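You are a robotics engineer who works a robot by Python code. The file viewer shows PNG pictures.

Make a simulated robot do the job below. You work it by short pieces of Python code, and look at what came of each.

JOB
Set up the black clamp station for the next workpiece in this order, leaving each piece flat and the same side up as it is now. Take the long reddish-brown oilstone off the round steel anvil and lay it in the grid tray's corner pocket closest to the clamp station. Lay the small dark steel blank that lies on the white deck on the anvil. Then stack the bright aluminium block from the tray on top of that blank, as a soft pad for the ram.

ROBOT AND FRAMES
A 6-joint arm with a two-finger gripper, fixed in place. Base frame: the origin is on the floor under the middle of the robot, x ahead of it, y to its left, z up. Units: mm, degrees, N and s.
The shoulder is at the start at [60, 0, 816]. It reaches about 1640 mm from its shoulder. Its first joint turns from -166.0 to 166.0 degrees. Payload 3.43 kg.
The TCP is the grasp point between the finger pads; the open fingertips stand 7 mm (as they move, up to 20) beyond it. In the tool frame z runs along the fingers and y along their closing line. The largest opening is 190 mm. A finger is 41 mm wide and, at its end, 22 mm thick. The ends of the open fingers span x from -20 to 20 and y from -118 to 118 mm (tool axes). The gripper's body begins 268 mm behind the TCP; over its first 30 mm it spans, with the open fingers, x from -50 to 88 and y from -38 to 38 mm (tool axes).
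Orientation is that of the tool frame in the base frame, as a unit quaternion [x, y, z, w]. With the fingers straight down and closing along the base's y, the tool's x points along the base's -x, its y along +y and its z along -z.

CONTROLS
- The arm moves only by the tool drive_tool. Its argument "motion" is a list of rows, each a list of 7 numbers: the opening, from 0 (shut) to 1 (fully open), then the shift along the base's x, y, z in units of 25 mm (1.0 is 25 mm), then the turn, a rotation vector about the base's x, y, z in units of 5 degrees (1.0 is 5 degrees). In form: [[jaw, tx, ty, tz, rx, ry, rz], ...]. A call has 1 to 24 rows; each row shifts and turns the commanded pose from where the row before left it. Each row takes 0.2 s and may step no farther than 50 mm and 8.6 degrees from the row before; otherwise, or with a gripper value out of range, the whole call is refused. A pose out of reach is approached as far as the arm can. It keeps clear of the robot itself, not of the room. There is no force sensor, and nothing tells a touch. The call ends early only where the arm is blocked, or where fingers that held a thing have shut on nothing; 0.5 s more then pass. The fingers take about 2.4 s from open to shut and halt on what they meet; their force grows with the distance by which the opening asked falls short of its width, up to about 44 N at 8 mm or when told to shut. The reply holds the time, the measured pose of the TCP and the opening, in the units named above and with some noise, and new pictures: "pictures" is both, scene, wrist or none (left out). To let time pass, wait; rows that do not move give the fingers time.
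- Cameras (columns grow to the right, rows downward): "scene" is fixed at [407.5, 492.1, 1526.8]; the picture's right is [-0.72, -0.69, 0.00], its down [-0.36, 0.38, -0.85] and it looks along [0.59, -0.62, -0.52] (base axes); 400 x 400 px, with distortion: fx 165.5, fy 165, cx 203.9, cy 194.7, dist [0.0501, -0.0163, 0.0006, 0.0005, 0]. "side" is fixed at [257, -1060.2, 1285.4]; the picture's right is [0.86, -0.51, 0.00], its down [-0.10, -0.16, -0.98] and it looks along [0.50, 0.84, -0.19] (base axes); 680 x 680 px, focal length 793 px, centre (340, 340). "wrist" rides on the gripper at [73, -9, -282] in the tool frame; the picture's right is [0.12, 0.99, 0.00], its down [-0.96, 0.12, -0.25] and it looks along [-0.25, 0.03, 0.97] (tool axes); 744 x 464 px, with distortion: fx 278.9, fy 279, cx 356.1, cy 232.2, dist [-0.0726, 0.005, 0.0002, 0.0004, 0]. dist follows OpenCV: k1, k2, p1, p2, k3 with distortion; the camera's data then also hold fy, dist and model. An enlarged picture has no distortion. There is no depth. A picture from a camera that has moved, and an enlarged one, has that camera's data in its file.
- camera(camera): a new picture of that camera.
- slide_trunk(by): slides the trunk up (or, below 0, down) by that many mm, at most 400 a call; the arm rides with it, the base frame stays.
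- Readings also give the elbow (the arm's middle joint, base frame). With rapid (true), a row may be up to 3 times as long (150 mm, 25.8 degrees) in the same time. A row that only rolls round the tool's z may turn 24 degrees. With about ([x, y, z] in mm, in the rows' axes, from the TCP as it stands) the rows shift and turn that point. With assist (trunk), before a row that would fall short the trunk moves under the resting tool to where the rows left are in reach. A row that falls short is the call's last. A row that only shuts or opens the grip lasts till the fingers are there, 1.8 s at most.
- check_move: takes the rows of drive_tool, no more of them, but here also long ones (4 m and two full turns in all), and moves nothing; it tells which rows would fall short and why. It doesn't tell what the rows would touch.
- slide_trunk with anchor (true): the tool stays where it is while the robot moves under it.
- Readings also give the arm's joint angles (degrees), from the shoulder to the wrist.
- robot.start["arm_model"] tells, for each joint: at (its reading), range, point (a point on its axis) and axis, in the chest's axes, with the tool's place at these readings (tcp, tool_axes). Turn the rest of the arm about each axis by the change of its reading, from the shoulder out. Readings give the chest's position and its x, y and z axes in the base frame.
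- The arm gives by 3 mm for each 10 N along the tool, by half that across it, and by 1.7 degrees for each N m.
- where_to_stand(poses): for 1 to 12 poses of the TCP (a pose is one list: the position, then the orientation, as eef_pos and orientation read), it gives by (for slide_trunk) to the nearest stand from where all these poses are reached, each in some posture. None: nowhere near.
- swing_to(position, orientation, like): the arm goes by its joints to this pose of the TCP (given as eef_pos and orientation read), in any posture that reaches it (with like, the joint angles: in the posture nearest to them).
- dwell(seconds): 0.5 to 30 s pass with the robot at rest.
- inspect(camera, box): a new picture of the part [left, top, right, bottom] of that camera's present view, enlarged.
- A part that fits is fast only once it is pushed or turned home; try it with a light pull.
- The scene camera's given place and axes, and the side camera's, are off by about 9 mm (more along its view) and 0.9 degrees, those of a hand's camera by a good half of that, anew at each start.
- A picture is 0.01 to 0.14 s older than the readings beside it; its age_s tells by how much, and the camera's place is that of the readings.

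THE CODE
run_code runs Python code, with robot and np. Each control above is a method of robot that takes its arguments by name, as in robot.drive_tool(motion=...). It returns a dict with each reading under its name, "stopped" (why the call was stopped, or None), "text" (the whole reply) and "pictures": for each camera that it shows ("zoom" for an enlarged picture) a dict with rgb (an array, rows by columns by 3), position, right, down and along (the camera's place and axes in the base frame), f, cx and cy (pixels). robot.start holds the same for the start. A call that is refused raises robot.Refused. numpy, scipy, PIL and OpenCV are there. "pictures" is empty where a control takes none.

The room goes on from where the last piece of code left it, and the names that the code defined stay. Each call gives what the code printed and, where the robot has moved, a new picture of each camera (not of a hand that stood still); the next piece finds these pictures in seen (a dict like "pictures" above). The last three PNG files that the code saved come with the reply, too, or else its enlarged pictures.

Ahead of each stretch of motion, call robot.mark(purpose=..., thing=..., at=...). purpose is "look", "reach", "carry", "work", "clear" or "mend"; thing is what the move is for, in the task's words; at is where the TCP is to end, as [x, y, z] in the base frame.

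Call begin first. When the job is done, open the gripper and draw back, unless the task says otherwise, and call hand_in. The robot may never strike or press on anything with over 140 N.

Request:
begin()

```text
The code runs in /workdir/runs/start0.
time_s: 0.0
eef_pos: [545.7, 221.4, 1363.4]
orientation: [0.002, 1.0, 0.0, 0.0]
gripper_width: 190.0
joint angles: [-24.4, 3.3, 0.0, 61.9, 0.0, 114.8, 24.5]
elbow: [139.0, 34.6, 1521.7]
trunk travel left (down, up): [-191.0, 49.0]
chest position: [0.4, 0.0, 815.2]
chest axes: [[1.0, -0.0002, 0.0], [0.0002, 1.0, -0.0001], [0.0, 0.0001, 1.0]]
at 0 s; pictures: scene, wrist, side
```

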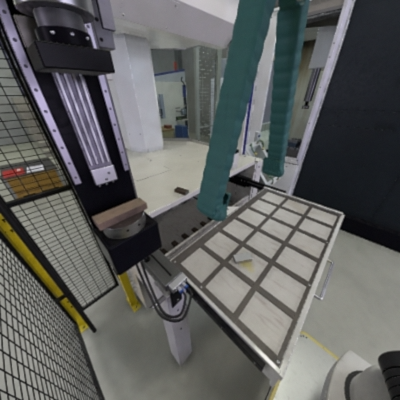

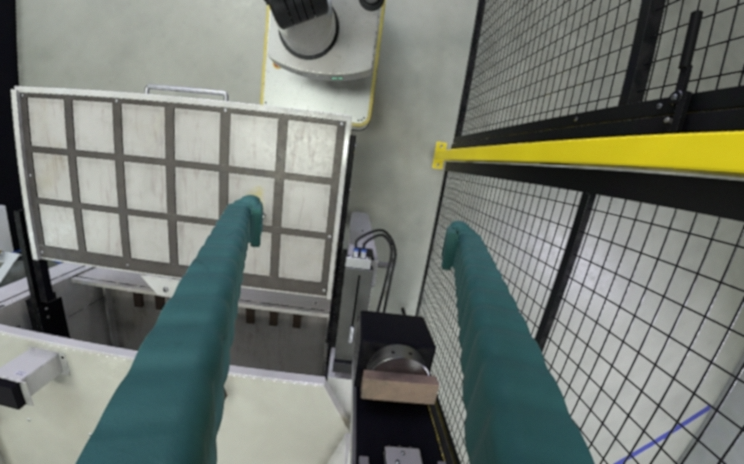

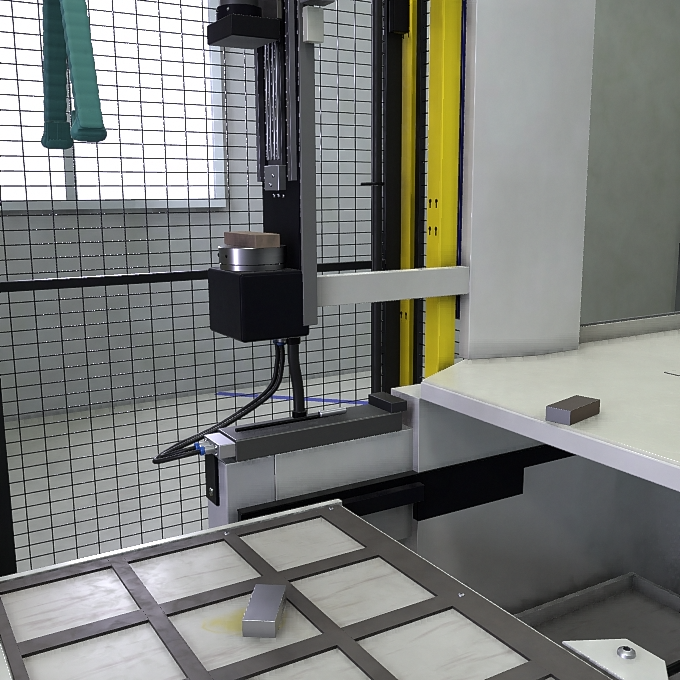

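```python
s=robot.start
for k,v in s.items():
    if k!='pictures': print(k, v)
for k,p in s['pictures'].items():
    print(k,{a:b for a,b in p.items() if a!='rgb'})
from PIL import Image
z1=robot.inspect(camera='side',box=[180,150,340,310])
z2=robot.inspect(camera='scene',box=[70,160,180,270])
z3=robot.inspect(camera='wrist',box=[330,300,480,464])
for z in (z1,z2,z3):
    print({k:{a:(b if a!='rgb' else b.shape) for a,b in p.items()} for k,p in z['pictures'].items()})
```

```text
stopped None
text time_s: 0.0
eef_pos: [545.7, 221.4, 1363.4]
orientation: [0.002, 1.0, 0.0, 0.0]
gripper_width: 190.0
joint angles: [-24.4, 3.3, 0.0, 61.9, 0.0, 114.8, 24.5]
elbow: [139.0, 34.6, 1521.7]
trunk travel left (down, up): [-191.0, 49.0]
chest position: [0.4, 0.0, 815.2]
chest axes: [[1.0, -0.0002, 0.0], [0.0002, 1.0, -0.0001], [0.0, 0.0001, 1.0]]
time_s 0.0
eef_pos [545.7, 221.4, 1363.4]
orientation [0.002, 1.0, 0.0, 0.0]
gripper_width 190.0
joint angles [-24.4, 3.3, 0.0, 61.9, 0.0, 114.8, 24.5]
elbow [139.0, 34.6, 1521.7]
trunk travel left (down, up) [-191.0, 49.0]
chest position [0.4, 0.0, 815.2]
chest axes [[1.0, -0.0002, 0.0], [0.0002, 1.0, -0.0001], [0.0, 0.0001, 1.0]]
arm_model {'at': [-24.43, 3.34, 0.0, 61.87, 0.01, 114.79, 24.47], 'range': [[-164.0, 164.0], [-84.0, 118.0], [0.0, 0.0], [2.0, 147.0], [-164.0, 164.0], [-115.0, 115.0], [-172.0, 172.0]], 'point': [[60.0, -0.1, -214.3], [60.0, -0.1, 0.1], [71.2, 5.0, 212.0], [140.7, 36.5, 703.7], [258.1, 89.8, 815.7], [546.1, 220.6, 961.8], [546.1, 220.6, 891.8]], 'axis': [[0.0, 0.0001, -1.0], [-0.4136, 0.9105, 0.0001], [0.0, 0.0, 0.0], [-0.4136, 0.9105, 0.0001], [0.8265, 0.3754, 0.4194], [-0.4137, 0.9104, 0.0003], [0.0, 0.0003, -1.0]], 'slides': [False, False, False, False, False, False, False], 'tcp': [546.0, 220.7, 546.8], 'tool_axes':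 [[-1.0, 0.0007, 0.0], [0.0007, 1.0, 0.0003], [0.0, 0.0003, -1.0]]}
scene {'position': array([ 407.5,  492.1, 1526.8]), 'right': array([-0.7226, -0.6913,  0.    ]), 'down': array([-0.3617,  0.378 , -0.8522]), 'along': array([ 0.5891, -0.6158, -0.5232]), 'f': 165.5, 'cx': 203.9, 'cy': 194.7, 'fy': 165.0, 'dist': array([ 0.0501, -0.0163,  0.0006,  0.0005,  0.    ]), 'model': 'radial', 'age_s': 0.084}
wrist {'position': array([ 472.1,  211.1, 1643.4]), 'right': array([-1.178e-01,  9.930e-01,  5.000e-04]), 'down': array([0.9622, 0.114 , 0.2474]), 'along': array([ 0.2456,  0.0296, -0.9689]), 'f': 278.9, 'cx': 356.1, 'cy': 232.2, 'fy': 279.0, 'dist': array([-0.0726,  0.005 ,  0.0002,  0.0004,  0.    ]), 'model': 'radial', 'age_s': 0.085}
side {'position': array([  257. , -1060.2,  1285.4]), 'right': array([ 0.8576, -0.5144,  0.    ]), 'down': array([-0.0988, -0.1648, -0.9814]), 'along': array([ 0.5048,  0.8416, -0.1921]), 'f': 792.8, 'cx': 340.0, 'cy': 340.0, 'age_s': 0.076}
{'zoom': {'position': array([  257. , -1060.2,  1285.4]), 'right': array([ 0.8576, -0.5144,  0.    ]), 'down': array([-0.0988, -0.1648, -0.9814]), 'along': array([ 0.5048,  0.8416, -0.1921]), 'f': 3369.2, 'cx': 680.0, 'cy': 807.5, 'age_s': 0.076, 'rgb': (680, 680, 3)}}
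{'zoom': {'position': array([ 407.5,  492.1, 1526.8]), 'right': array([-0.7226, -0.6913,  0.    ]), 'down': array([-0.3617,  0.378 , -0.8522]), 'along': array([ 0.5891, -0.6158, -0.5232]), 'f': 604.9, 'cx': 482.1, 'cy': 126.8, 'age_s': 0.084, 'rgb': (400, 400, 3)}}
{'zoom': {'position': array([ 472.1,  211.1, 1643.4]), 'right': array([-1.178e-01,  9.930e-01,  5.000e-04]), 'down': array([0.9622, 0.114 , 0.2474]), 'along': array([ 0.2456,  0.0296, -0.9689]), 'f': 713.5, 'cx': 237.5, 'cy': -174.2, 'age_s': 0.085, 'rgb': (462, 744, 3)}}
at 0 s; pictures: 002_zoom.png, 003_zoom.png, 004_zoom.png
```

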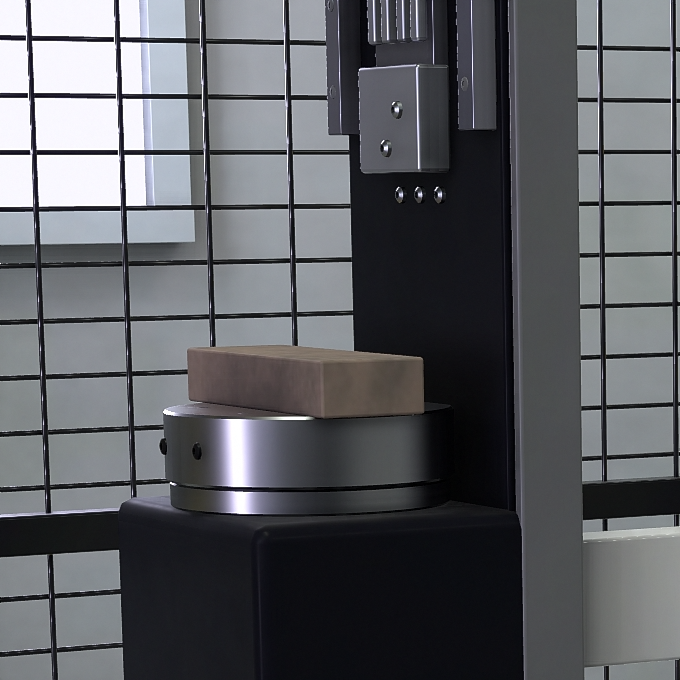

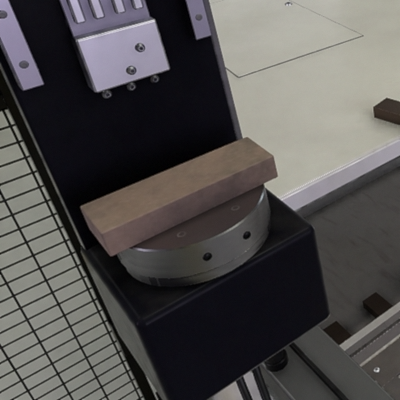

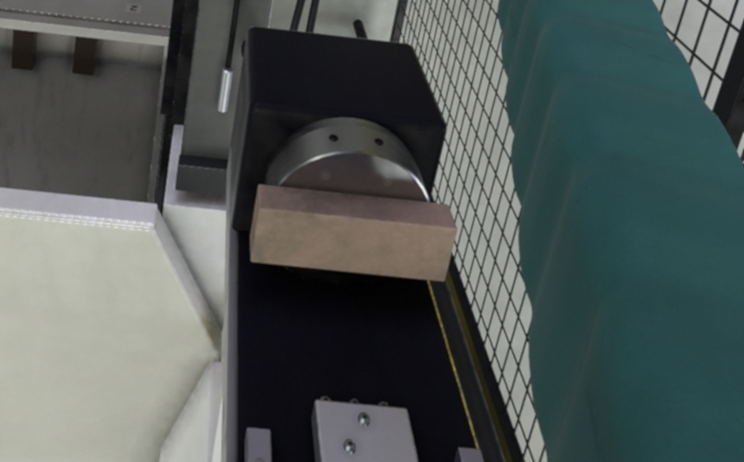

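```python
import cv2
from scipy.spatial.transform import Rotation as Rot
Z={}
Z['side_anvil']=z1['pictures']['zoom'];Z['scene_anvil']=z2['pictures']['zoom'];Z['wrist_anvil']=z3['pictures']['zoom']
def zoom(name,cam,box):
    Z[name]=robot.inspect(camera=cam,box=box)['pictures']['zoom']; return Z[name]
def ray(p,u,v):
    K=np.array([[p['f'],0,p['cx']],[0,p.get('fy',p['f']),p['cy']],[0,0,1.]])
    if 'dist' in p:
        x,y=cv2.undistortPointsIter(np.array([[[u,v]]],float),K,np.array(p['dist']),None,None,(3,100,1e-9))[0,0]
    else: x,y=(u-p['cx'])/p['f'],(v-p['cy'])/K[1,1]
    d=x*np.array(p['right'])+y*np.array(p['down'])+np.array(p['along'])
    return np.array(p['position'],float),d/np.linalg.norm(d)
def proj(p,X):
    X=np.atleast_2d(X)-p['position']
    c=np.stack([X@p['right'],X@p['down'],X@p['along']],1)
    K=np.array([[p['f'],0,p['cx']],[0,p.get('fy',p['f']),p['cy']],[0,0,1.]])
    return cv2.projectPoints(c,np.zeros(3),np.zeros(3),K,np.array(p.get('dist',np.zeros(5))))[0][:,0]
def tri(*obs):
    A=np.zeros((3,3));b=np.zeros(3);R=[ray(*o) for o in obs]
    for o,d in R:
        M=np.eye(3)-np.outer(d,d);A+=M;b+=M@o
    X=np.linalg.solve(A,b)
    return X.round(1),[round(float(np.linalg.norm(np.cross(X-o,d))),1) for o,d in R]
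def onz(p,u,v,z):
    o,d=ray(p,u,v);return (o+d*(z-o[2])/d[2]).round(1)
zoom('side_ram','side',[170,0,370,200])
zoom('scene_ram','scene',[0,0,190,190])
zoom('side_blank','side',[515,350,630,465])
```

```text
at 0 s; pictures: 005_zoom.png, 006_zoom.png, 007_zoom.png
```

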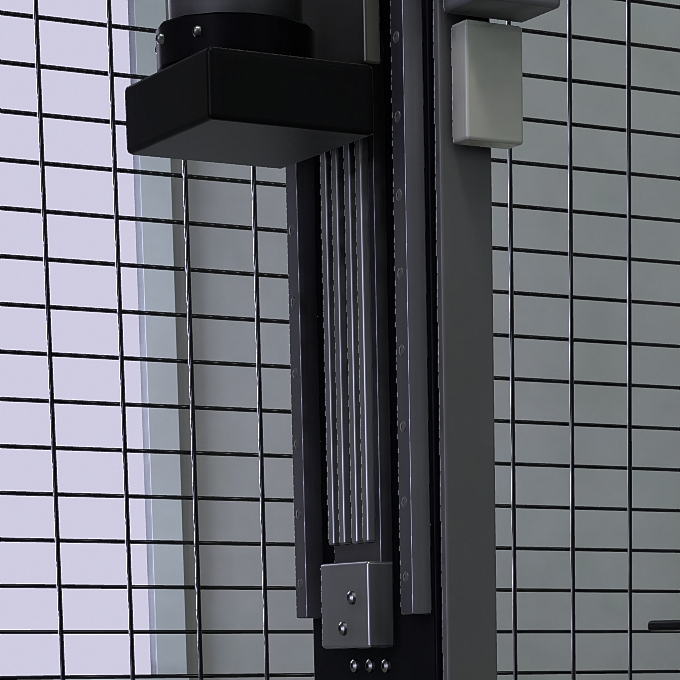

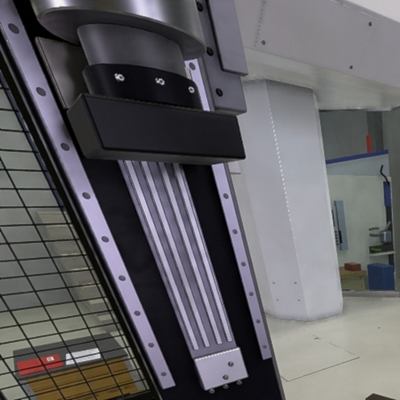

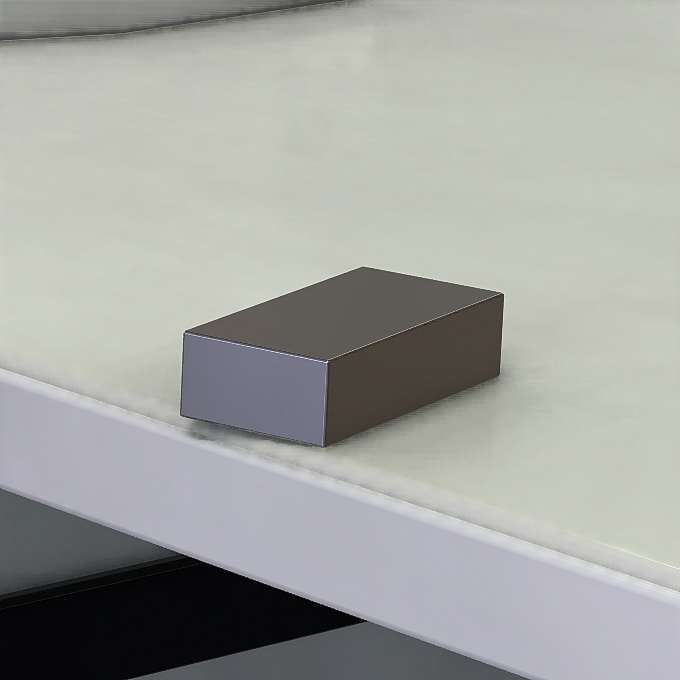

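```python
zoom('side_block','side',[205,555,320,670])
zoom('scene_block','scene',[210,225,277,292])
zoom('scene_blank','scene',[148,157,215,224])
```

```text
at 0 s; pictures: 008_zoom.png, 009_zoom.png, 010_zoom.png
```

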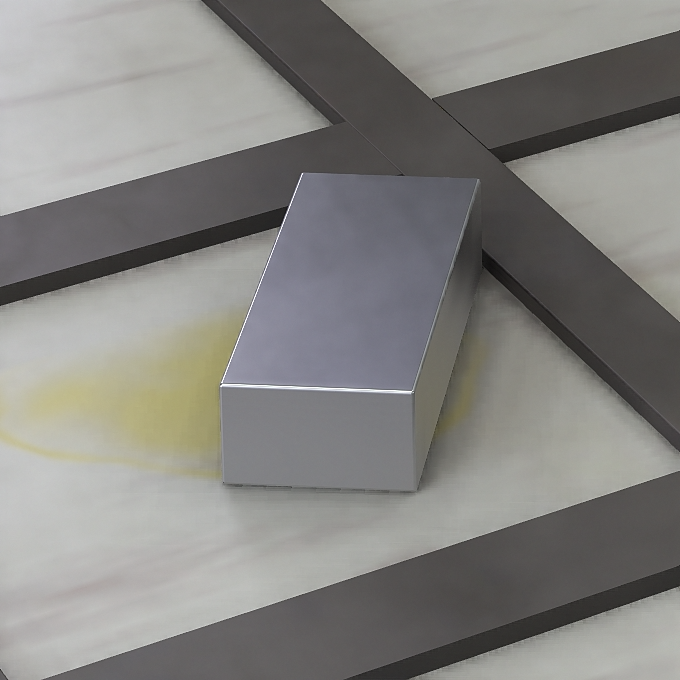

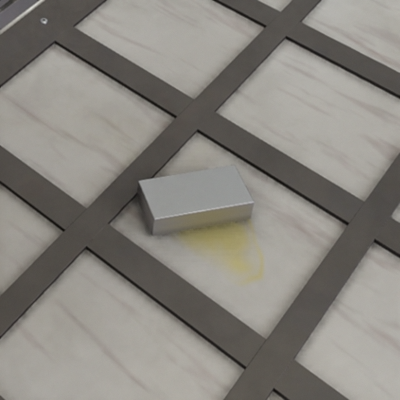

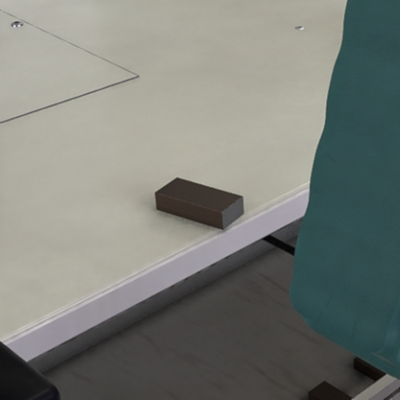

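```python
zoom('side_tray','side',[180,440,420,680])
zoom('scene_tray','scene',[155,200,285,330])
zoom('wrist_tray','wrist',[190,160,410,320])
```

```text
at 0 s; pictures: 011_zoom.png, 012_zoom.png, 013_zoom.png
```

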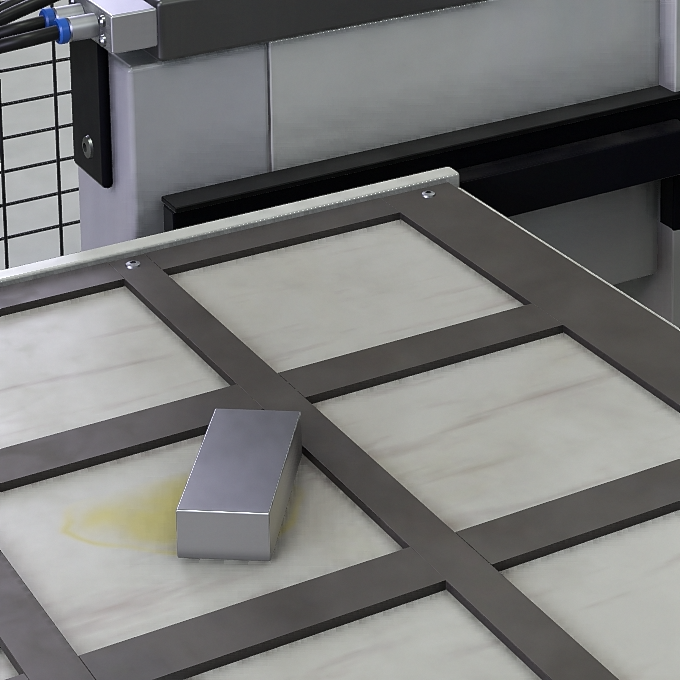

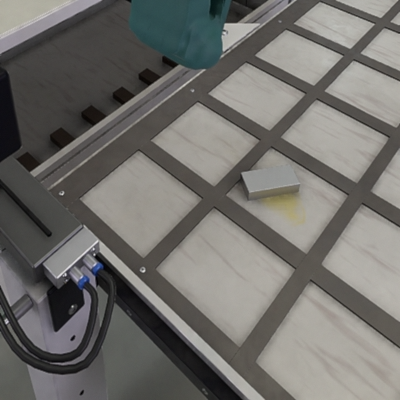

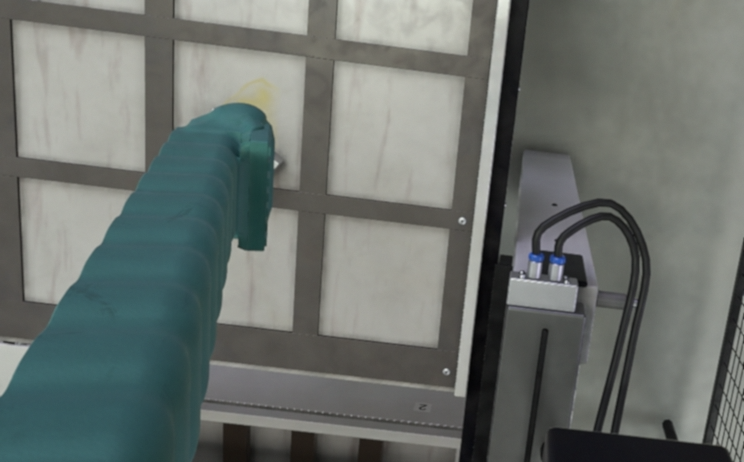

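```python
from scipy.optimize import least_squares
OBS={
'sA':[('side_tray',429,194),('scene_tray',61.5,193),('wrist_tray',446,371.5)],
'sB':[('side_tray',132.5,264),('scene_tray',142.5,269.5),('wrist_tray',462,221)],
'P1':[('side_tray',401,212),('scene_tray',77,198),('wrist_tray',438,348)],
'P2':[('side_tray',531,303),('scene_tray',139,149),('wrist_tray',318,335)],
'P3':[('side_tray',278,372),('scene_tray',203,198),('wrist_tray',325,213)],
'P4':[('side_tray',163,268),('scene_tray',143,259),('wrist_tray',449,228)],
'O1':[('side_anvil',322,362),('scene_anvil',274,157),('wrist_anvil',255,208)],
'O2':[('side_anvil',423,357),('scene_anvil',247,138),('wrist_anvil',250,261)],
'O3':[('side_anvil',188,349),('scene_anvil',101,233),('wrist_anvil',455,227)],
'O4':[('side_anvil',288,345),('scene_anvil',81,206),('wrist_anvil',445,281)],
'O1b':[('side_anvil',323,418),('scene_anvil',278,176),('wrist_anvil',259,184)],
'O3b':[('side_anvil',189,399),('scene_anvil',110,256),('wrist_anvil',449,205)],
'Aa':[('side_block',221,385),('scene_block',254,202)],
'Ab':[('side_block',414,391),('scene_block',236,167)],
'Ac':[('side_block',479,179),('scene_block',139,181)],
'Ad':[('side_block',303,173),('scene_block',154,220)],
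'Aab':[('side_block',223,485),('scene_block',251,218)],
'Ba':[('side_blank',185,333),('scene_blank',222,212)],
'Bb':[('side_blank',328,360),('scene_blank',243,197)],
'Bc':[('side_blank',504,294),('scene_blank',177,178)],
'Bd':[('side_blank',363,267),('scene_blank',155,193)],
'Bab':[('side_blank',181,415),('scene_blank',223,229)],
'Bbb':[('side_blank',324,447),('scene_blank',243.5,213)],
'c1':[('side_anvil',397,109),('scene_anvil',140,47.5),('wrist_anvil',349.5,447)],
'c2':[('side_anvil',386,148),('scene_anvil',131,70),('wrist_anvil',364,420)],
'an1':[('side_anvil',197,451),('scene_anvil',247,235),('wrist_anvil',333.5,137.5)],
'an2':[('side_anvil',163,446),('scene_anvil',207.5,257),('wrist_anvil',378.5,142)],
'R1t':[('side_ram',210,48),('scene_ram',237,116)],
'R1b':[('side_ram',210,119),('scene_ram',245,158)],
'R2t':[('side_ram',126,88),('scene_ram',83,95)],
'R2b':[('side_ram',128,153),('scene_ram',101,148)],
}
def camof(n): return n.split('_')[0]
def corr(p,d):
    # d: shift (3) and rotation (3, deg) in the camera's own axes
    M=np.stack([p['right'],p['down'],p['along']],1)
    q=dict(p);q['position']=p['position']+M@d[:3]
    M2=M@Rot.from_rotvec(np.radians(d[3:6])).as_matrix()
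    q['right'],q['down'],q['along']=M2.T
    return q
CAMS=['side','scene','wrist']
SIG={'side':[5,5,8,.55,.55,.55],'scene':[5,5,8,.55,.55,.55],'wrist':[3,3,4.5,.3,.3,.3]}
def bundle(extra=None,verbose=True):
    global D,PT
    names=list(OBS)
    X0=np.array([tri(*[(Z[n],u,v) for n,u,v in OBS[k]])[0] for k in names])
    def res(x):
        Dd={c:x[6*i:6*i+6] for i,c in enumerate(CAMS)}
        X=x[18:].reshape(-1,3);r=[]
        used={n for k in names for n,_,_ in OBS[k]}
        C={n:corr(Z[n],Dd[camof(n)]) for n in used}
        for k,P in zip(names,X):
            for n,u,v in OBS[k]:
                r+=list((proj(C[n],P)[0]-[u,v])/1.3)
        for c in CAMS: r+=list(Dd[c]/SIG[c])
        if extra: r+=list(extra(dict(zip(names,X))))
        return np.array(r)
    o=least_squares(res,np.r_[np.zeros(18),X0.ravel()],loss='soft_l1',f_scale=2,x_scale='jac')
    D={c:o.x[6*i:6*i+6] for i,c in enumerate(CAMS)}
    PT=dict(zip(names,o.x[18:].reshape(-1,3)))
    if verbose:
        for c in CAMS: print(c,D[c].round(2))
        for k in names: print(k,PT[k].round(1),[np.round(np.linalg.norm(proj(corr(Z[n],D[camof(n)]),PT[k])[0]-[u,v]),1).item() for n,u,v in OBS[k]])
def level(P):
    r=[]
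    for g in (['P1','P2','P3','P4'],['O1','O2','O3','O4'],['Aa','Ab','Ac','Ad'],['Ba','Bb','Bc','Bd'],['sA','sB'],['R1b','R2b']):
        z=np.array([P[k][2] for k in g]);r+=list((z-z.mean())/0.5)
    return r
bundle(level)
def C(n): return corr(Z[n],D[camof(n)])
```

```text
side [-0.72  0.98 -2.39  0.47 -0.16  0.47]
scene [ 3.52 -1.52 10.15  0.28  0.2   0.24]
wrist [ 2.02  0.71 -0.64 -0.48 -0.04 -0.15]
sA [956.1 150.9 702.1] [0.5, 0.3, 0.4]
sB [746.3 152.  702.2] [0.7, 0.8, 1.1]
P1 [926.4 136.9 701.2] [0.6, 0.9, 1.3]
P2 [925.2 -21.  701.3] [0.2, 0.3, 0.4]
P3 [759.3 -20.2 701.4] [0.4, 0.3, 0.8]
P4 [759.5 137.3 701.5] [0.9, 0.4, 0.7]
O1 [ 874.5  275.8 1207.2] [0.5, 1.9, 1.9]
O2 [ 923.6  277.3 1207.3] [1.0, 1.3, 0.5]
O3 [ 874.8  425.4 1207.2] [0.1, 1.4, 1.4]
O4 [ 925.5  425.7 1207.1] [1.3, 1.0, 2.1]
O1b [ 874.9  277.6 1183.3] [0.3, 1.0, 0.7]
O3b [ 875.1  426.8 1183.9] [0.5, 0.3, 0.6]
Aa [ 639.2 -155.5  721.4] [0.1, 0.5]
Ab [ 675.1 -180.9  721.5] [0.5, 2.3]
Ac [ 732.6 -100.9  721.4] [0.0, 0.1]
Ad [697.1 -74.8 721.2] [0.2, 0.4]
Aab [ 638.4 -156.5  697.4] [0.2, 0.9]
Ba [1191.9 -151.4  934.5] [0.2, 0.7]
Bb [1203.1 -193.2  934.7] [0.5, 0.9]
Bc [1298.7 -170.   934.4] [0.1, 0.7]
Bd [1288.  -127.2  934.5] [0.1, 0.6]
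Bab [1192.  -151.1  910.7] [0.2, 1.0]
Bbb [1202.9 -193.5  910.4] [0.1, 0.7]
c1 [ 944.6  339.8 1315.9] [0.1, 0.1, 0.1]
c2 [ 944.6  351.9 1298.9] [0.4, 0.2, 0.3]
an1 [ 838.6  332.3 1167.2] [0.3, 0.6, 0.5]
an2 [ 837.5  368.3 1167.3] [0.6, 0.2, 1.1]
R1t [ 847.8  292.2 1591.1] [0.0, 0.0]
R1b [ 847.4  294.1 1557.2] [0.9, 0.7]
R2t [ 847.4  407.3 1591.1] [0.5, 0.6]
R2b [ 847.9  409.3 1557.6] [0.2, 0.5]
at 0 s; pictures: none, as the robot has not moved
```

```python
zoom('side_fing','side',[15,50,135,170])
zoom('scene_fing','scene',[180,110,300,230])
zoom('wrist_fing','wrist',[200,150,520,350])
```

```text
at 0 s; pictures: 014_zoom.png, 015_zoom.png, 016_zoom.png
```

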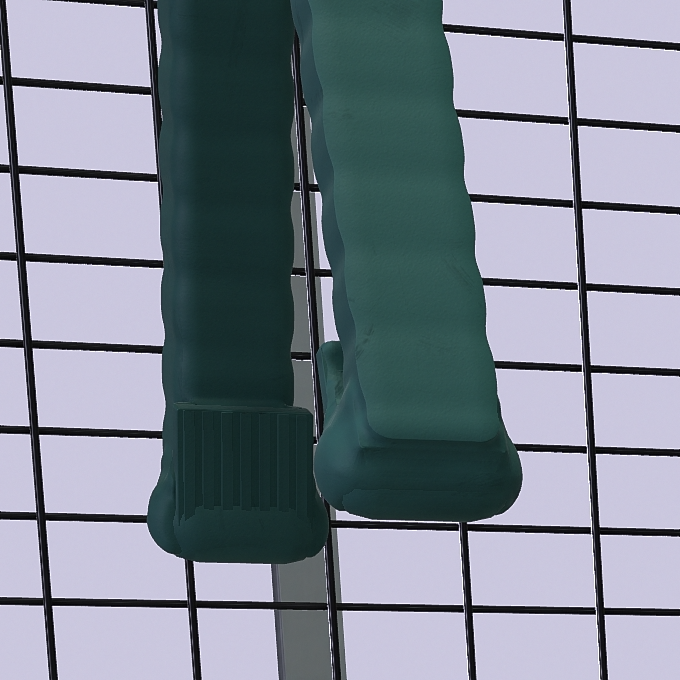

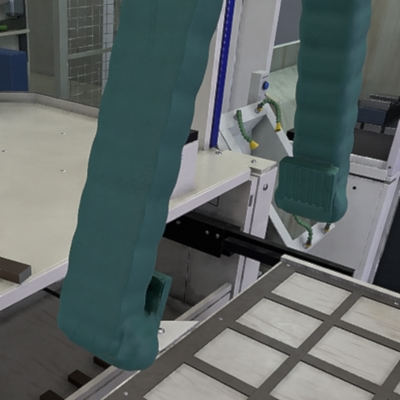

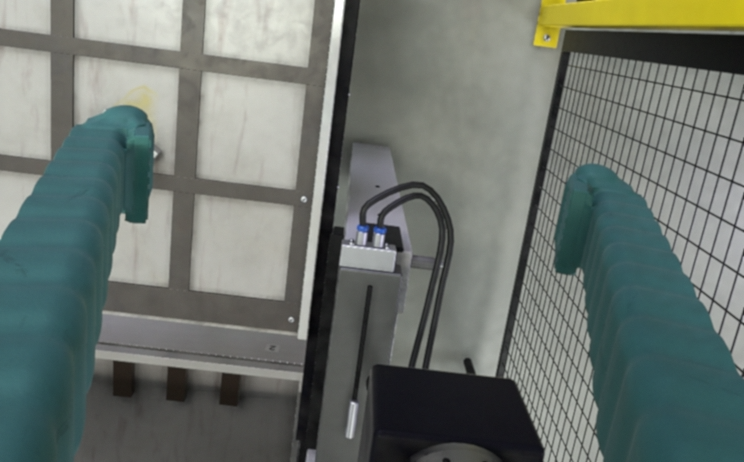

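```python
def T(*o): return tri(*[(C(n),u,v) for n,u,v in o])
def onplane(p,u,v,ax,val):
    o,d=ray(p,u,v);return (o+d*(val-o[ax])/d[ax]).round(1)
print('rail-',T(('side_anvil',458,129),('scene_anvil',196,39),('wrist_anvil',270,429)),T(('side_anvil',474,129),('scene_anvil',210,35),('wrist_anvil',246,428)))
print('rail+',T(('side_anvil',329,134),('scene_anvil',25,89),('wrist_anvil',480,449)))
print('bracket',T(('side_anvil',361,172),('scene_anvil',96,92),('wrist_anvil',408,408)),T(('side_anvil',418,172),('scene_anvil',169,68),('wrist_anvil',315,401)))
ry=T(('side_anvil',474,129),('scene_anvil',210,35),('wrist_anvil',246,428))[0][1]
print('rail back',onplane(C('side_anvil'),496,128,1,ry))
print('base corner',T(('side_anvil',258,530),('scene_anvil',311,228),('wrist_anvil',250,103)),T(('side_anvil',121,503),('scene_anvil',139,323),('wrist_anvil',443,125)))
yb=T(('side_anvil',258,530),('scene_anvil',311,228),('wrist_anvil',250,103))[0][1]
print('base back',onplane(C('side_anvil'),520,514,1,yb-2))
# anvil rim
rim=[onz(C('wrist_anvil'),u,v,1183.5) for u,v in [(280,183),(296,166),(320,156),(350,152),(380,157),(405,170),(422,187),(428,200)]]
rim+=[onz(C('scene_anvil'),u,v,1183.5) for u,v in [(135,248),(160,250),(190,246),(220,234),(245,217),(260,200)]]
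rim=np.array(rim);o=least_squares(lambda c:np.hypot(rim[:,0]-c[0],rim[:,1]-c[1])-c[2],[900,350,60]);print(o.x,o.fun.round(1))
for u,v in [(176,407),(311,409),(180,510),(305,510),(190,562),(300,562),(148,520),(329,520),(160,550)]: print(u,v,onplane(C('side_fing'),u,v,1,316))
def ori(yaw,tilt):
    return Rot.from_euler('z',yaw,degrees=True)*Rot.from_euler('y',-tilt,degrees=True)*Rot.from_quat([0,1,0,0])
print(ori(0,35).as_matrix().round(2),ori(90,40).as_matrix().round(2))
poses=[[895,345,1212,*ori(90,40).as_quat()],[843,58,726,*ori(0,40).as_quat()],[1245,-160,940,*ori(14,35).as_quat()],[898,350,1240,*ori(0,35).as_quat()],[686,-128,726,*ori(54,35).as_quat()]]
print(robot.where_to_stand(poses=[list(map(float,p)) for p in poses])['text'])
zoom('scene_top','scene',[0,0,130,130]);zoom('side_fing2','side',[0,0,160,160]);zoom('wrist_all','wrist',[0,0,744,464])
```

```text
rail- (array([ 950.2,  291.3, 1306.3]), [0.2, 0.5, 0.5]) (array([ 951.3,  277. , 1306. ]), [0.3, 0.8, 0.8])
rail+ (array([ 950.3,  425.6, 1306.5]), [0.4, 0.7, 0.7])
bracket (array([ 945.8,  382.3, 1288.6]), [0.5, 0.8, 0.9]) (array([ 946.1,  321.6, 1288.8]), [1.1, 1.0, 0.3])
rail back [ 961.9  277.  1306.5]
base corner (array([ 839.2,  269.4, 1136.6]), [0.8, 2.1, 2.3]) (array([ 840.4,  429.8, 1136.3]), [0.3, 1.1, 1.2])
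base back [ 965.4  267.4 1137.1]
[902.47168679 351.44785977  65.643415  ] [-0.6  1.5  0.5 -0.1 -0.5 -0.7 -0.  -0.2  0.   0.4  1.2 -0.  -1.1 -0.4]
176 407 [ 527.6  316.  1399.5]
311 409 [ 565.   316.  1400.3]
180 510 [ 526.6  316.  1371. ]
305 510 [ 561.3  316.  1371.9]
190 562 [ 528.3  316.  1356.6]
300 562 [ 558.9  316.  1357.1]
148 520 [ 517.6  316.  1368. ]
329 520 [ 567.9  316.  1369.2]
160 550 [ 520.3  316.  1359.8]
[[-0.82  0.    0.57]
 [ 0.    1.    0.  ]
 [-0.57  0.   -0.82]] [[-0.   -1.    0.  ]
 [-0.77  0.    0.64]
 [-0.64 -0.   -0.77]]
by: 0.0
at 0 s; pictures: scene, wrist, side, 018_zoom.png, 019_zoom.png, 020_zoom.png
```

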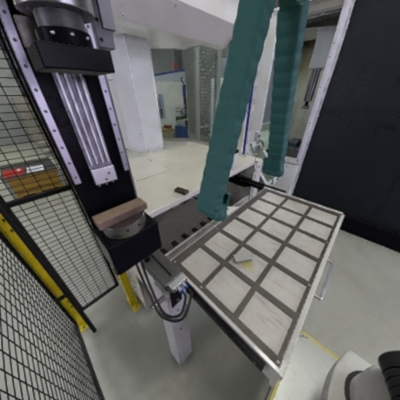

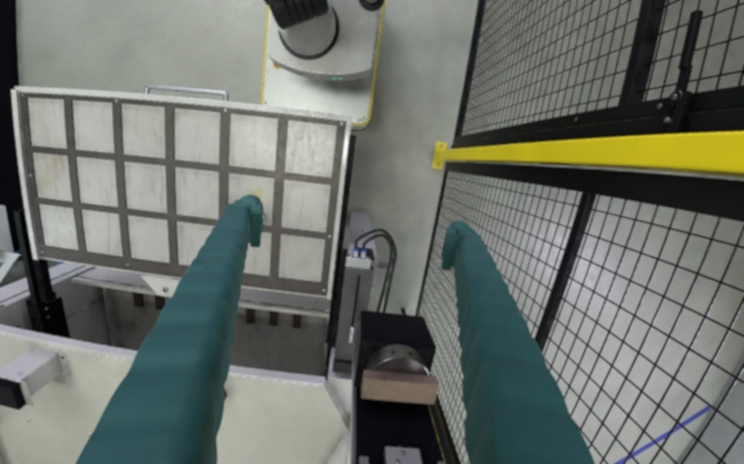

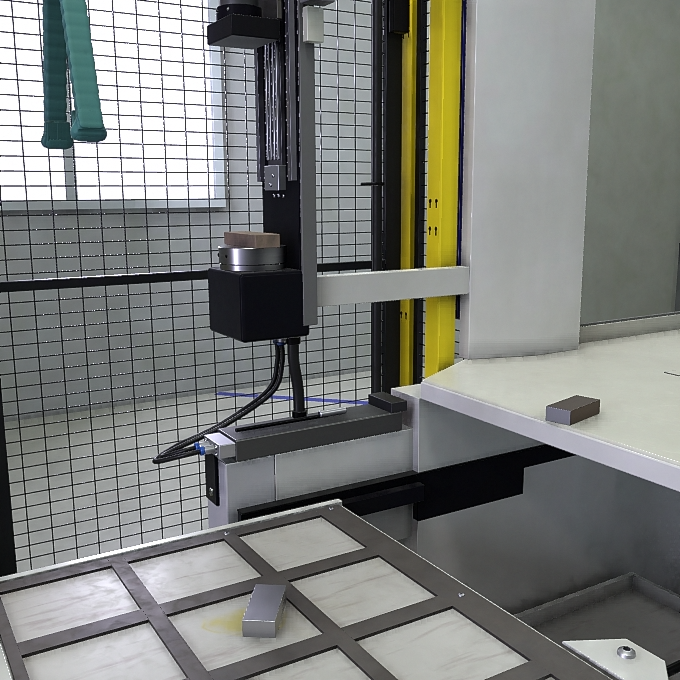

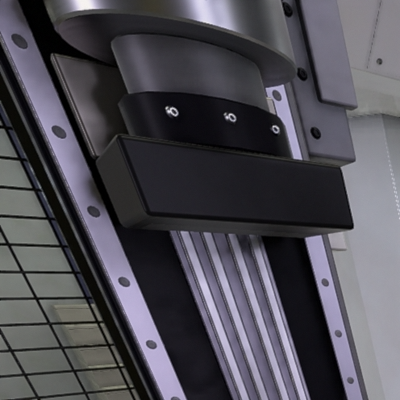

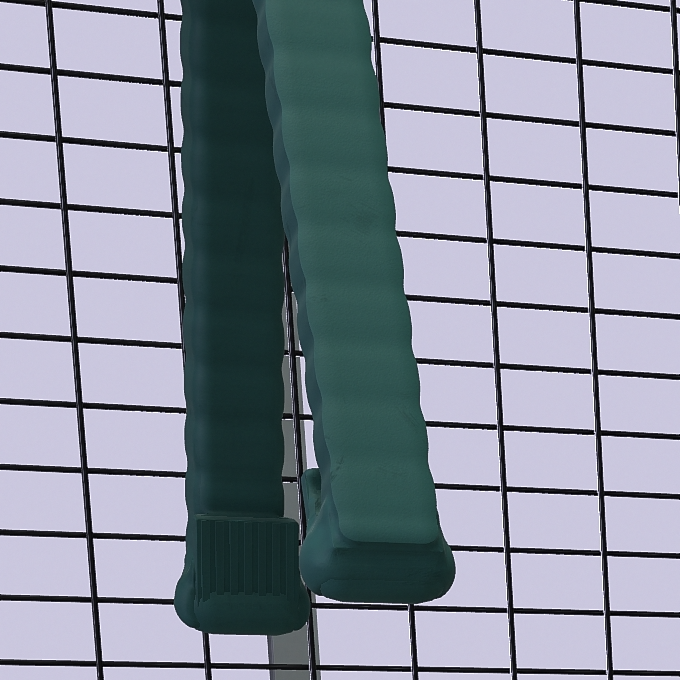

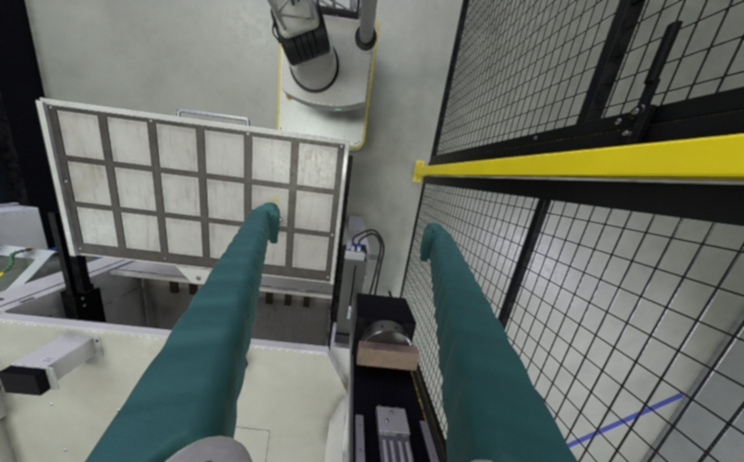

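```python
p=C('wrist_all');im=p['rgb'].astype(int)
m=((im[...,1]-im[...,0])>14)&((im[...,2]-im[...,0])>10)
tcp0=np.array(s['eef_pos'])
for v in range(228,460,12):
    us=np.where(m[v,380:])[0]+380
    ul=np.where(m[v,40:330])[0]+40
    if len(us) and len(ul):
        f=lambda u,x:(onplane(p,u,v,0,tcp0[0]+x)-tcp0).round(0)[1:]
        print(v,'R outer',f(us.max(),-15),'inner',f(us.min(),15),' L outer',f(ul.min(),-15),'inner',f(ul.max(),15))
p=corr(seen['scene'],D['scene']);im=p['rgb'].astype(int)
m=((im[...,1]-im[...,0])>14)&((im[...,2]-im[...,0])>10)&(im[...,2]-im[...,1]<12)
for v in range(2,222,14):
    us=np.where(m[v,190:300])[0]+190
    if len(us):
        a=us.min();b=a
        while m[v,b+1]: b+=1
        f=lambda u,x:(onplane(p,u,v,0,tcp0[0]+x)-tcp0).round(0)[1:]
        print(v,a,b,'outer',f(a-.5,15),'inner',f(b+.5,-15))
print('side box',T(('side_ram',466,143),('scene_top',346,249)))
for u,v in [(355,162),(357,108),(310,160),(322,103)]: print([onplane(C('scene_top'),u,v,0,x) for x in (930,945,960)])
print([onplane(C('side_ram'),u,v,1,250) for u,v in [(445,10),(500,0),(560,8)]])
print('pillar',[onz(corr(seen['side'],D['side']),u,v,910.5) for u,v in [(468,359),(579,349),(421,381),(680,465),(680,328)]])
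```

```text
228 R outer [127. -19.] inner [ 150. -150.]  L outer [-103.   93.] inner [-107.  -25.]
240 R outer [113.  45.] inner [116. -53.]  L outer [-92. 125.] inner [-93.  29.]
252 R outer [100.  88.] inner [93. 10.]  L outer [-84. 149.] inner [-90.  70.]
264 R outer [ 91. 119.] inner [92. 50.]  L outer [-79. 167.] inner [-81.  98.]
276 R outer [ 83. 142.] inner [82. 82.]  L outer [-75. 180.] inner [-73. 120.]
288 R outer [ 78. 160.] inner [ 74. 108.]  L outer [-72. 192.] inner [-68. 138.]
300 R outer [ 74. 174.] inner [ 67. 128.]  L outer [-69. 201.] inner [-63. 153.]
312 R outer [ 69. 185.] inner [ 63. 144.]  L outer [-66. 209.] inner [-59. 165.]
324 R outer [ 68. 195.] inner [ 59. 158.]  L outer [-64. 215.] inner [-56. 176.]
336 R outer [ 64. 203.] inner [ 54. 169.]  L outer [-62. 221.] inner [-52. 184.]
348 R outer [ 62. 210.] inner [ 52. 179.]  L outer [-60. 226.] inner [-50. 192.]
360 R outer [ 61. 216.] inner [ 48. 188.]  L outer [-59. 230.] inner [-48. 199.]
372 R outer [ 59. 221.] inner [ 47. 195.]  L outer [-58. 234.] inner [-46. 205.]
384 R outer [ 57. 225.] inner [ 45. 202.]  L outer [-57. 237.] inner [-44. 211.]
396 R outer [ 56. 229.] inner [ 42. 208.]  L outer [-56. 240.] inner [-43. 216.]
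408 R outer [ 55. 233.] inner [ 40. 213.]  L outer [-55. 243.] inner [-42. 220.]
420 R outer [ 54. 236.] inner [ 40. 217.]  L outer [-55. 245.] inner [-40. 224.]
432 R outer [ 53. 239.] inner [ 39. 221.]  L outer [-54. 248.] inner [-39. 227.]
444 R outer [ 53. 242.] inner [ 36. 225.]  L outer [-53. 250.] inner [-50. 232.]
456 R outer [ 52. 244.] inner [ 35. 229.]  L outer [-53. 251.] inner [-53. 235.]
2 240 274 outer [ 50. 238.] inner [ 32. 236.]
16 237 269 outer [ 54. 228.] inner [ 38. 225.]
30 233 267 outer [ 59. 216.] inner [ 38. 214.]
44 230 262 outer [ 63. 204.] inner [ 45. 203.]
58 228 259 outer [ 65. 192.] inner [ 47. 191.]
72 224 256 outer [ 71. 180.] inner [ 49. 179.]
86 221 251 outer [ 75. 166.] inner [ 56. 166.]
100 218 247 outer [ 80. 152.] inner [ 61. 152.]
114 216 244 outer [ 83. 137.] inner [ 64. 138.]
128 212 241 outer [ 90. 122.] inner [ 67. 122.]
142 210 237 outer [ 93. 105.] inner [ 73. 106.]
156 207 233 outer [99. 87.] inner [79. 89.]
170 204 229 outer [105.  69.] inner [85. 71.]
184 201 226 outer [111.  49.] inner [90. 51.]
198 198 228 outer [118.  28.] inner [81. 24.]
212 201 226 outer [112.  -1.] inner [84. -1.]
side box (array([ 973.5,  249.8, 1550.1]), [1.4, 1.4])
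[array([ 930. ,  244.1, 1608.6]), array([ 945. ,  237.2, 1611.1]), array([ 960. ,  230.3, 1613.6])]
[array([ 930. ,  233.4, 1642.8]), array([ 945. ,  226.2, 1646.2]), array([ 960. ,  218.9, 1649.7])]
[array([ 930. ,  279.3, 1605.7]), array([ 945. ,  273.4, 1608.1]), array([ 960. ,  267.5, 1610.5])]
[array([ 930. ,  260.1, 1641.3]), array([ 945. ,  253.7, 1644.7]), array([ 960. ,  247.3, 1648.1])]
[array([ 962.5,  250. , 1613.5]), array([ 995.4,  250. , 1622. ]), array([1032. ,  250. , 1621.9])]
pillar [array([1399.9,  295. ,  910.5]), array([1694.4,  239.4,  910.5]), array([1184.8,  182.6,  910.5]), array([1189.1, -406.7,  910.5]), array([2144.4,  294.3,  910.5])]
at 0 s; pictures: none, as the robot has not moved
```

```python
from scipy.interpolate import PchipInterpolator
AM=s['arm_model']
def fk(q,chest=np.array(s['chest position'])):
    R=np.eye(3);t=np.zeros(3);pts=[]
    for i in range(7):
        a=np.array(AM['axis'][i]);p=np.array(AM['point'][i]);pts.append(R@p+t+chest)
        if not a.any(): continue
        Ri=Rot.from_rotvec(a/np.linalg.norm(a)*np.radians(q[i]-AM['at'][i])).as_matrix()
        t=R@(p-Ri@p)+t;R=R@Ri
    return R@np.array(AM['tcp'])+t+chest,Rot.from_matrix(R@np.array(AM['tool_axes']).T),pts
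def ik(p,R,q0):
    def f(x):
        q=np.insert(x,2,0);a,b,_=fk(q);return np.r_[a-p,(b*R.inv()).as_rotvec()*500]
    o=least_squares(f,np.delete(q0,2));return np.insert(o.x,2,0)
BOX={'column':([962,266,1040],[1010,436,2100]),'rail-':([950,277,1306],[962,292,2000]),'rail+':([950,410,1306],[962,426,2000]),'cyl':([944,321,1288],[962,383,1560]),
'ram':([845,291,1555],[962,411,1660]),'ram2':([815,265,1650],[962,437,2100]),'sidebox':([935,220,1545],[1040,270,2000]),'abase':([837,267,1030],[962,432,1138]),
'sbase':([700,180,0],[1200,330,830]),'tray':([330,-990,600],[975,170,706]),'deck':([1183,-1200,870],[2200,190,910]),'beam':([985,262,1070],[1400,300,1135])}
def bd(P,b): return np.linalg.norm(np.maximum(np.maximum(np.array(b[0])-P,P-np.array(b[1])),0),axis=-1)
def clear(p,R,w):
    pts=[];rad=[]
    for z in np.linspace(-268,19,30):
        yo=41+(w/2+23-41)*min(1,(z+268)/240)
        for sx in(-1,1):
            for sy in(-1,1): pts.append([sx*20,sy*yo,z]);rad.append(0)
    for z in (-290,-340,-415): pts.append([0,0,z]);rad.append(70)
    pts.append([73,-9,-290]);rad.append(50)
    P=R.apply(pts)+p;rad=np.array(rad)
    d={k:(bd(P,b)-rad).min() for k,b in BOX.items()};k=min(d,key=d.get);return k,round(float(d[k]))
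cur=np.array([545.9,221.0,1362.7,0,0,190.])  # commanded x,y,z,yaw,tilt,opening
def plan(wps,n=None,start=None,step=42,turn=7.2):
    W=np.array([cur if start is None else start]+list(wps),float)
    seg=[max(np.linalg.norm(b[:3]-a[:3])/step,np.degrees((ori(*b[3:5])*ori(*a[3:5]).inv()).magnitude())/turn,.05) for a,b in zip(W,W[1:])]
    S=np.r_[0,np.cumsum(seg)];f=PchipInterpolator(S,W)
    if n is None: n=int(np.ceil(S[-1]))+4
    v=np.minimum(1,np.minimum(np.arange(n)+.6,n-np.arange(n)-.6)/3.6);u=np.cumsum(v)/v.sum()*S[-1]
    return np.vstack([W[0],f(u)])
def rows(P):
    return [[float(np.clip(b[5]/190,0,1)),*map(float,(b[:3]-a[:3])/25),*map(float,np.degrees((ori(*b[3:5])*ori(*a[3:5]).inv()).as_rotvec())/5)] for a,b in zip(P,P[1:])]
last=s
def review(P,q=None,chk=True):
    q=np.array(last['joint angles']) if q is None else q;r=np.array(rows(P))
    for a in P[1:]:
        q=ik(a[:3],ori(*a[3:5]),q);print(a.round(0),clear(a[:3],ori(*a[3:5]),a[5]),q.round(0))
    print(len(r),'rows; max step',np.linalg.norm(r[:,1:4],axis=1).max()*25,np.linalg.norm(r[:,4:],axis=1).max()*5)
    if chk: print(robot.check_move(motion=rows(P))['text'])
    return q
def go(P,**k):
    global cur,last
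    last=robot.drive_tool(motion=rows(P),**k);cur=P[-1].copy()
    print(last['text'],'stopped:',last['stopped'])
    print('err',(np.array(last['eef_pos'])-cur[:3]).round(1),np.degrees((Rot.from_quat(last['orientation'])*ori(*cur[3:5]).inv()).as_rotvec()).round(2))
np.set_printoptions(suppress=True,linewidth=160)
G1=np.array([899.6,352,1211.]);ax=ori(90,55).apply([0,0,1])
pre=G1-150*ax
P1=plan([[740,205,1330,52,34,110],[*pre,90,55,64]],n=20)
q=review(P1)
for yaw in (90,41,20,0): print(yaw,ik(np.array([843,58,724.]),ori(yaw,55),np.array([0,10,0,120,0,-60,0.])).round(0))
```

```text
[ 549.  220. 1362.    1.    1.  188.] ('ram2', 203) [-24.   3.   0.  62.  -0. 114.  23.]
[ 557.  218. 1361.    3.    2.  184.] ('ram2', 204) [-24.   3.   0.  63.  -1. 112.  21.]
[ 570.  215. 1359.    7.    5.  178.] ('ram2', 205) [-24.   2.   0.  64.  -2. 109.  16.]
[ 589.  212. 1356.   12.    9.  169.] ('ram2', 205) [-23.   1.   0.  66.  -2. 105.  10.]
[ 609.  210. 1353.   18.   12.  160.] ('ram2', 205) [-22.  -0.   0.  69.  -1. 100.   4.]
[ 629.  208. 1350.   23.   16.  152.] ('ram2', 205) [-19.  -1.   0.  71.   1.  95.  -3.]
[ 649.  207. 1346.   28.   19.  144.] ('ram2', 203) [-17.  -2.   0.  73.   4.  90. -11.]
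[ 669.  206. 1343.   34.   23.  136.] ('ram2', 201) [-14.  -3.   0.  75.   8.  86. -19.]
[ 690.  205. 1339.   39.   26.  128.] ('ram2', 199) [-10.  -3.   0.  76.  12.  83. -28.]
[ 711.  205. 1335.   45.   30.  120.] ('rail-', 196) [ -7.  -2.   0.  78.  18.  81. -37.]
[ 733.  205. 1331.   50.   33.  112.] ('rail-', 172) [ -3.  -1.   0.  78.  24.  79. -46.]
[ 755.  205. 1327.   56.   36.  105.] ('rail-', 149) [ -0.   1.   0.  78.  30.  79. -55.]
[ 777.  207. 1323.   61.   39.   98.] ('rail-', 126) [  2.   4.   0.  78.  35.  81. -64.]
[ 800.  210. 1318.   67.   43.   91.] ('rail-', 103) [  4.   7.   0.  76.  40.  83. -71.]
[ 824.  213. 1313.   72.   46.   84.] ('rail-', 80) [  6.  10.   0.  74.  45.  86. -78.]
[ 848.  218. 1308.   78.   49.   77.] ('rail-', 58) [  7.  14.   0.  70.  48.  90. -83.]
[ 871.  223. 1303.   83.   52.   71.] ('column', 38) [  7.  19.   0.  66.  52.  94. -87.]
[ 887.  226. 1300.   87.   54.   67.] ('column', 23) [  8.  22.   0.  63.  54.  97. -89.]
[ 897.  228. 1298.   89.   55.   65.] ('column', 15) [  8.  24.   0.  60.  55.  99. -89.]
[ 900.  229. 1297.   90.   55.   64.] ('column', 12) [  8.  25.   0.  59.  55.  99. -90.]
20 rows; max step 24.877668054400747 6.458859515664784
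every row is in reach
90 [  20.   39.    0.  103. -127.  -74.   37.]
41 [ 17.  25.   0. 136. -72. -47.  21.]
20 [  7.  22.   0. 146. -32. -44.   8.]
0 [ -7.  21.   0. 148.   9. -44.  -2.]
at 0 s; pictures: scene, wrist, side
```

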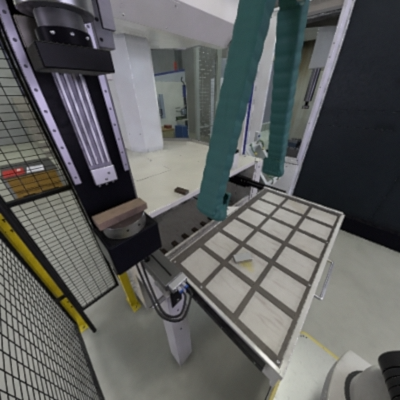

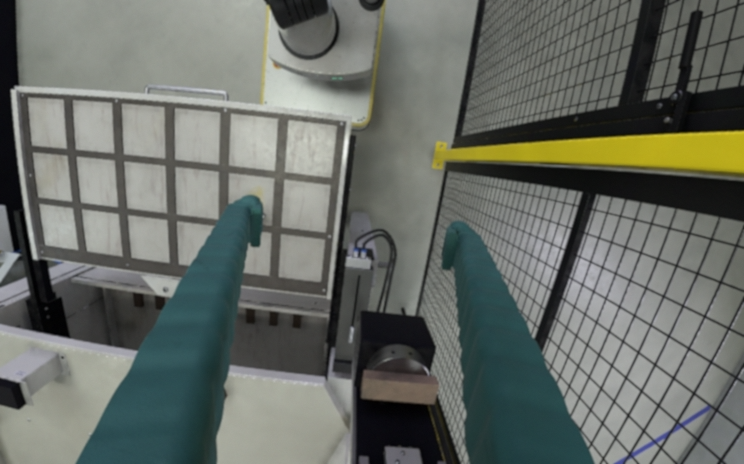

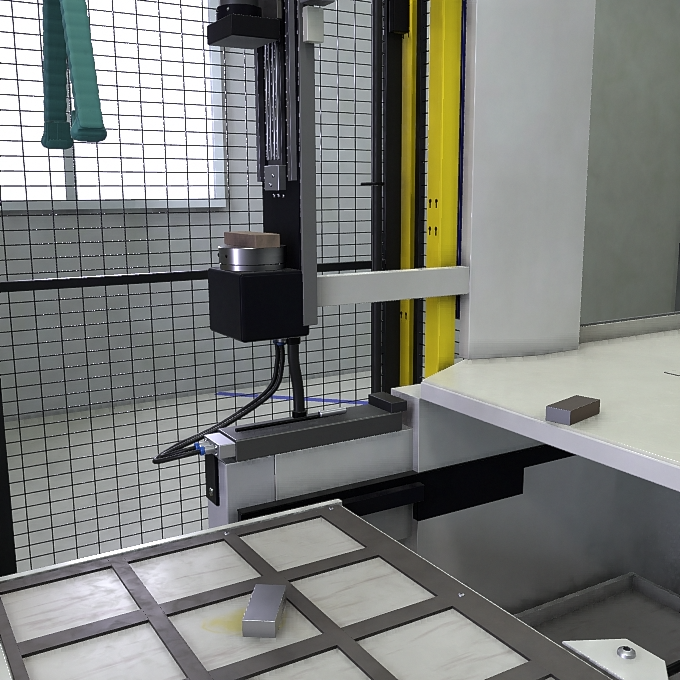

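```python
pre=G1-160*ax
P1=plan([[740,215,1332,52,34,105],[*pre,90,55,64]],n=20)
robot.mark(purpose='reach',thing='oilstone',at=[float(a) for a in G1])
go(P1)
zoom('wrist_pre','wrist',[260,150,480,330]);zoom('side_pre','side',[200,130,360,290]);zoom('scene_pre','scene',[80,140,190,250])
```

```text
time_s: 4.8
eef_pos: [900.0, 221.1, 1303.4]
orientation: [-0.627, 0.629, 0.326, 0.324]
gripper_width: 63.9
joint angles: [8.0, 25.3, 0.0, 58.0, 55.4, 100.4, -88.9]
elbow: [402.2, -48.7, 1436.8]
joints allow a turn about the tool's z of: [260.0, -80.0]
trunk travel left (down, up): [-191.0, 49.0]
chest position: [0.5, -0.1, 815.2]
chest axes: [[1.0, 0.0, -0.0001], [0.0, 1.0, 0.0], [0.0001, 0.0, 1.0]] stopped: None
err [0.4 0.2 0.6] [-0.28  0.22 -0.07]
at 5 s; pictures: scene, wrist, side, 025_zoom.png, 026_zoom.png, 027_zoom.png
```

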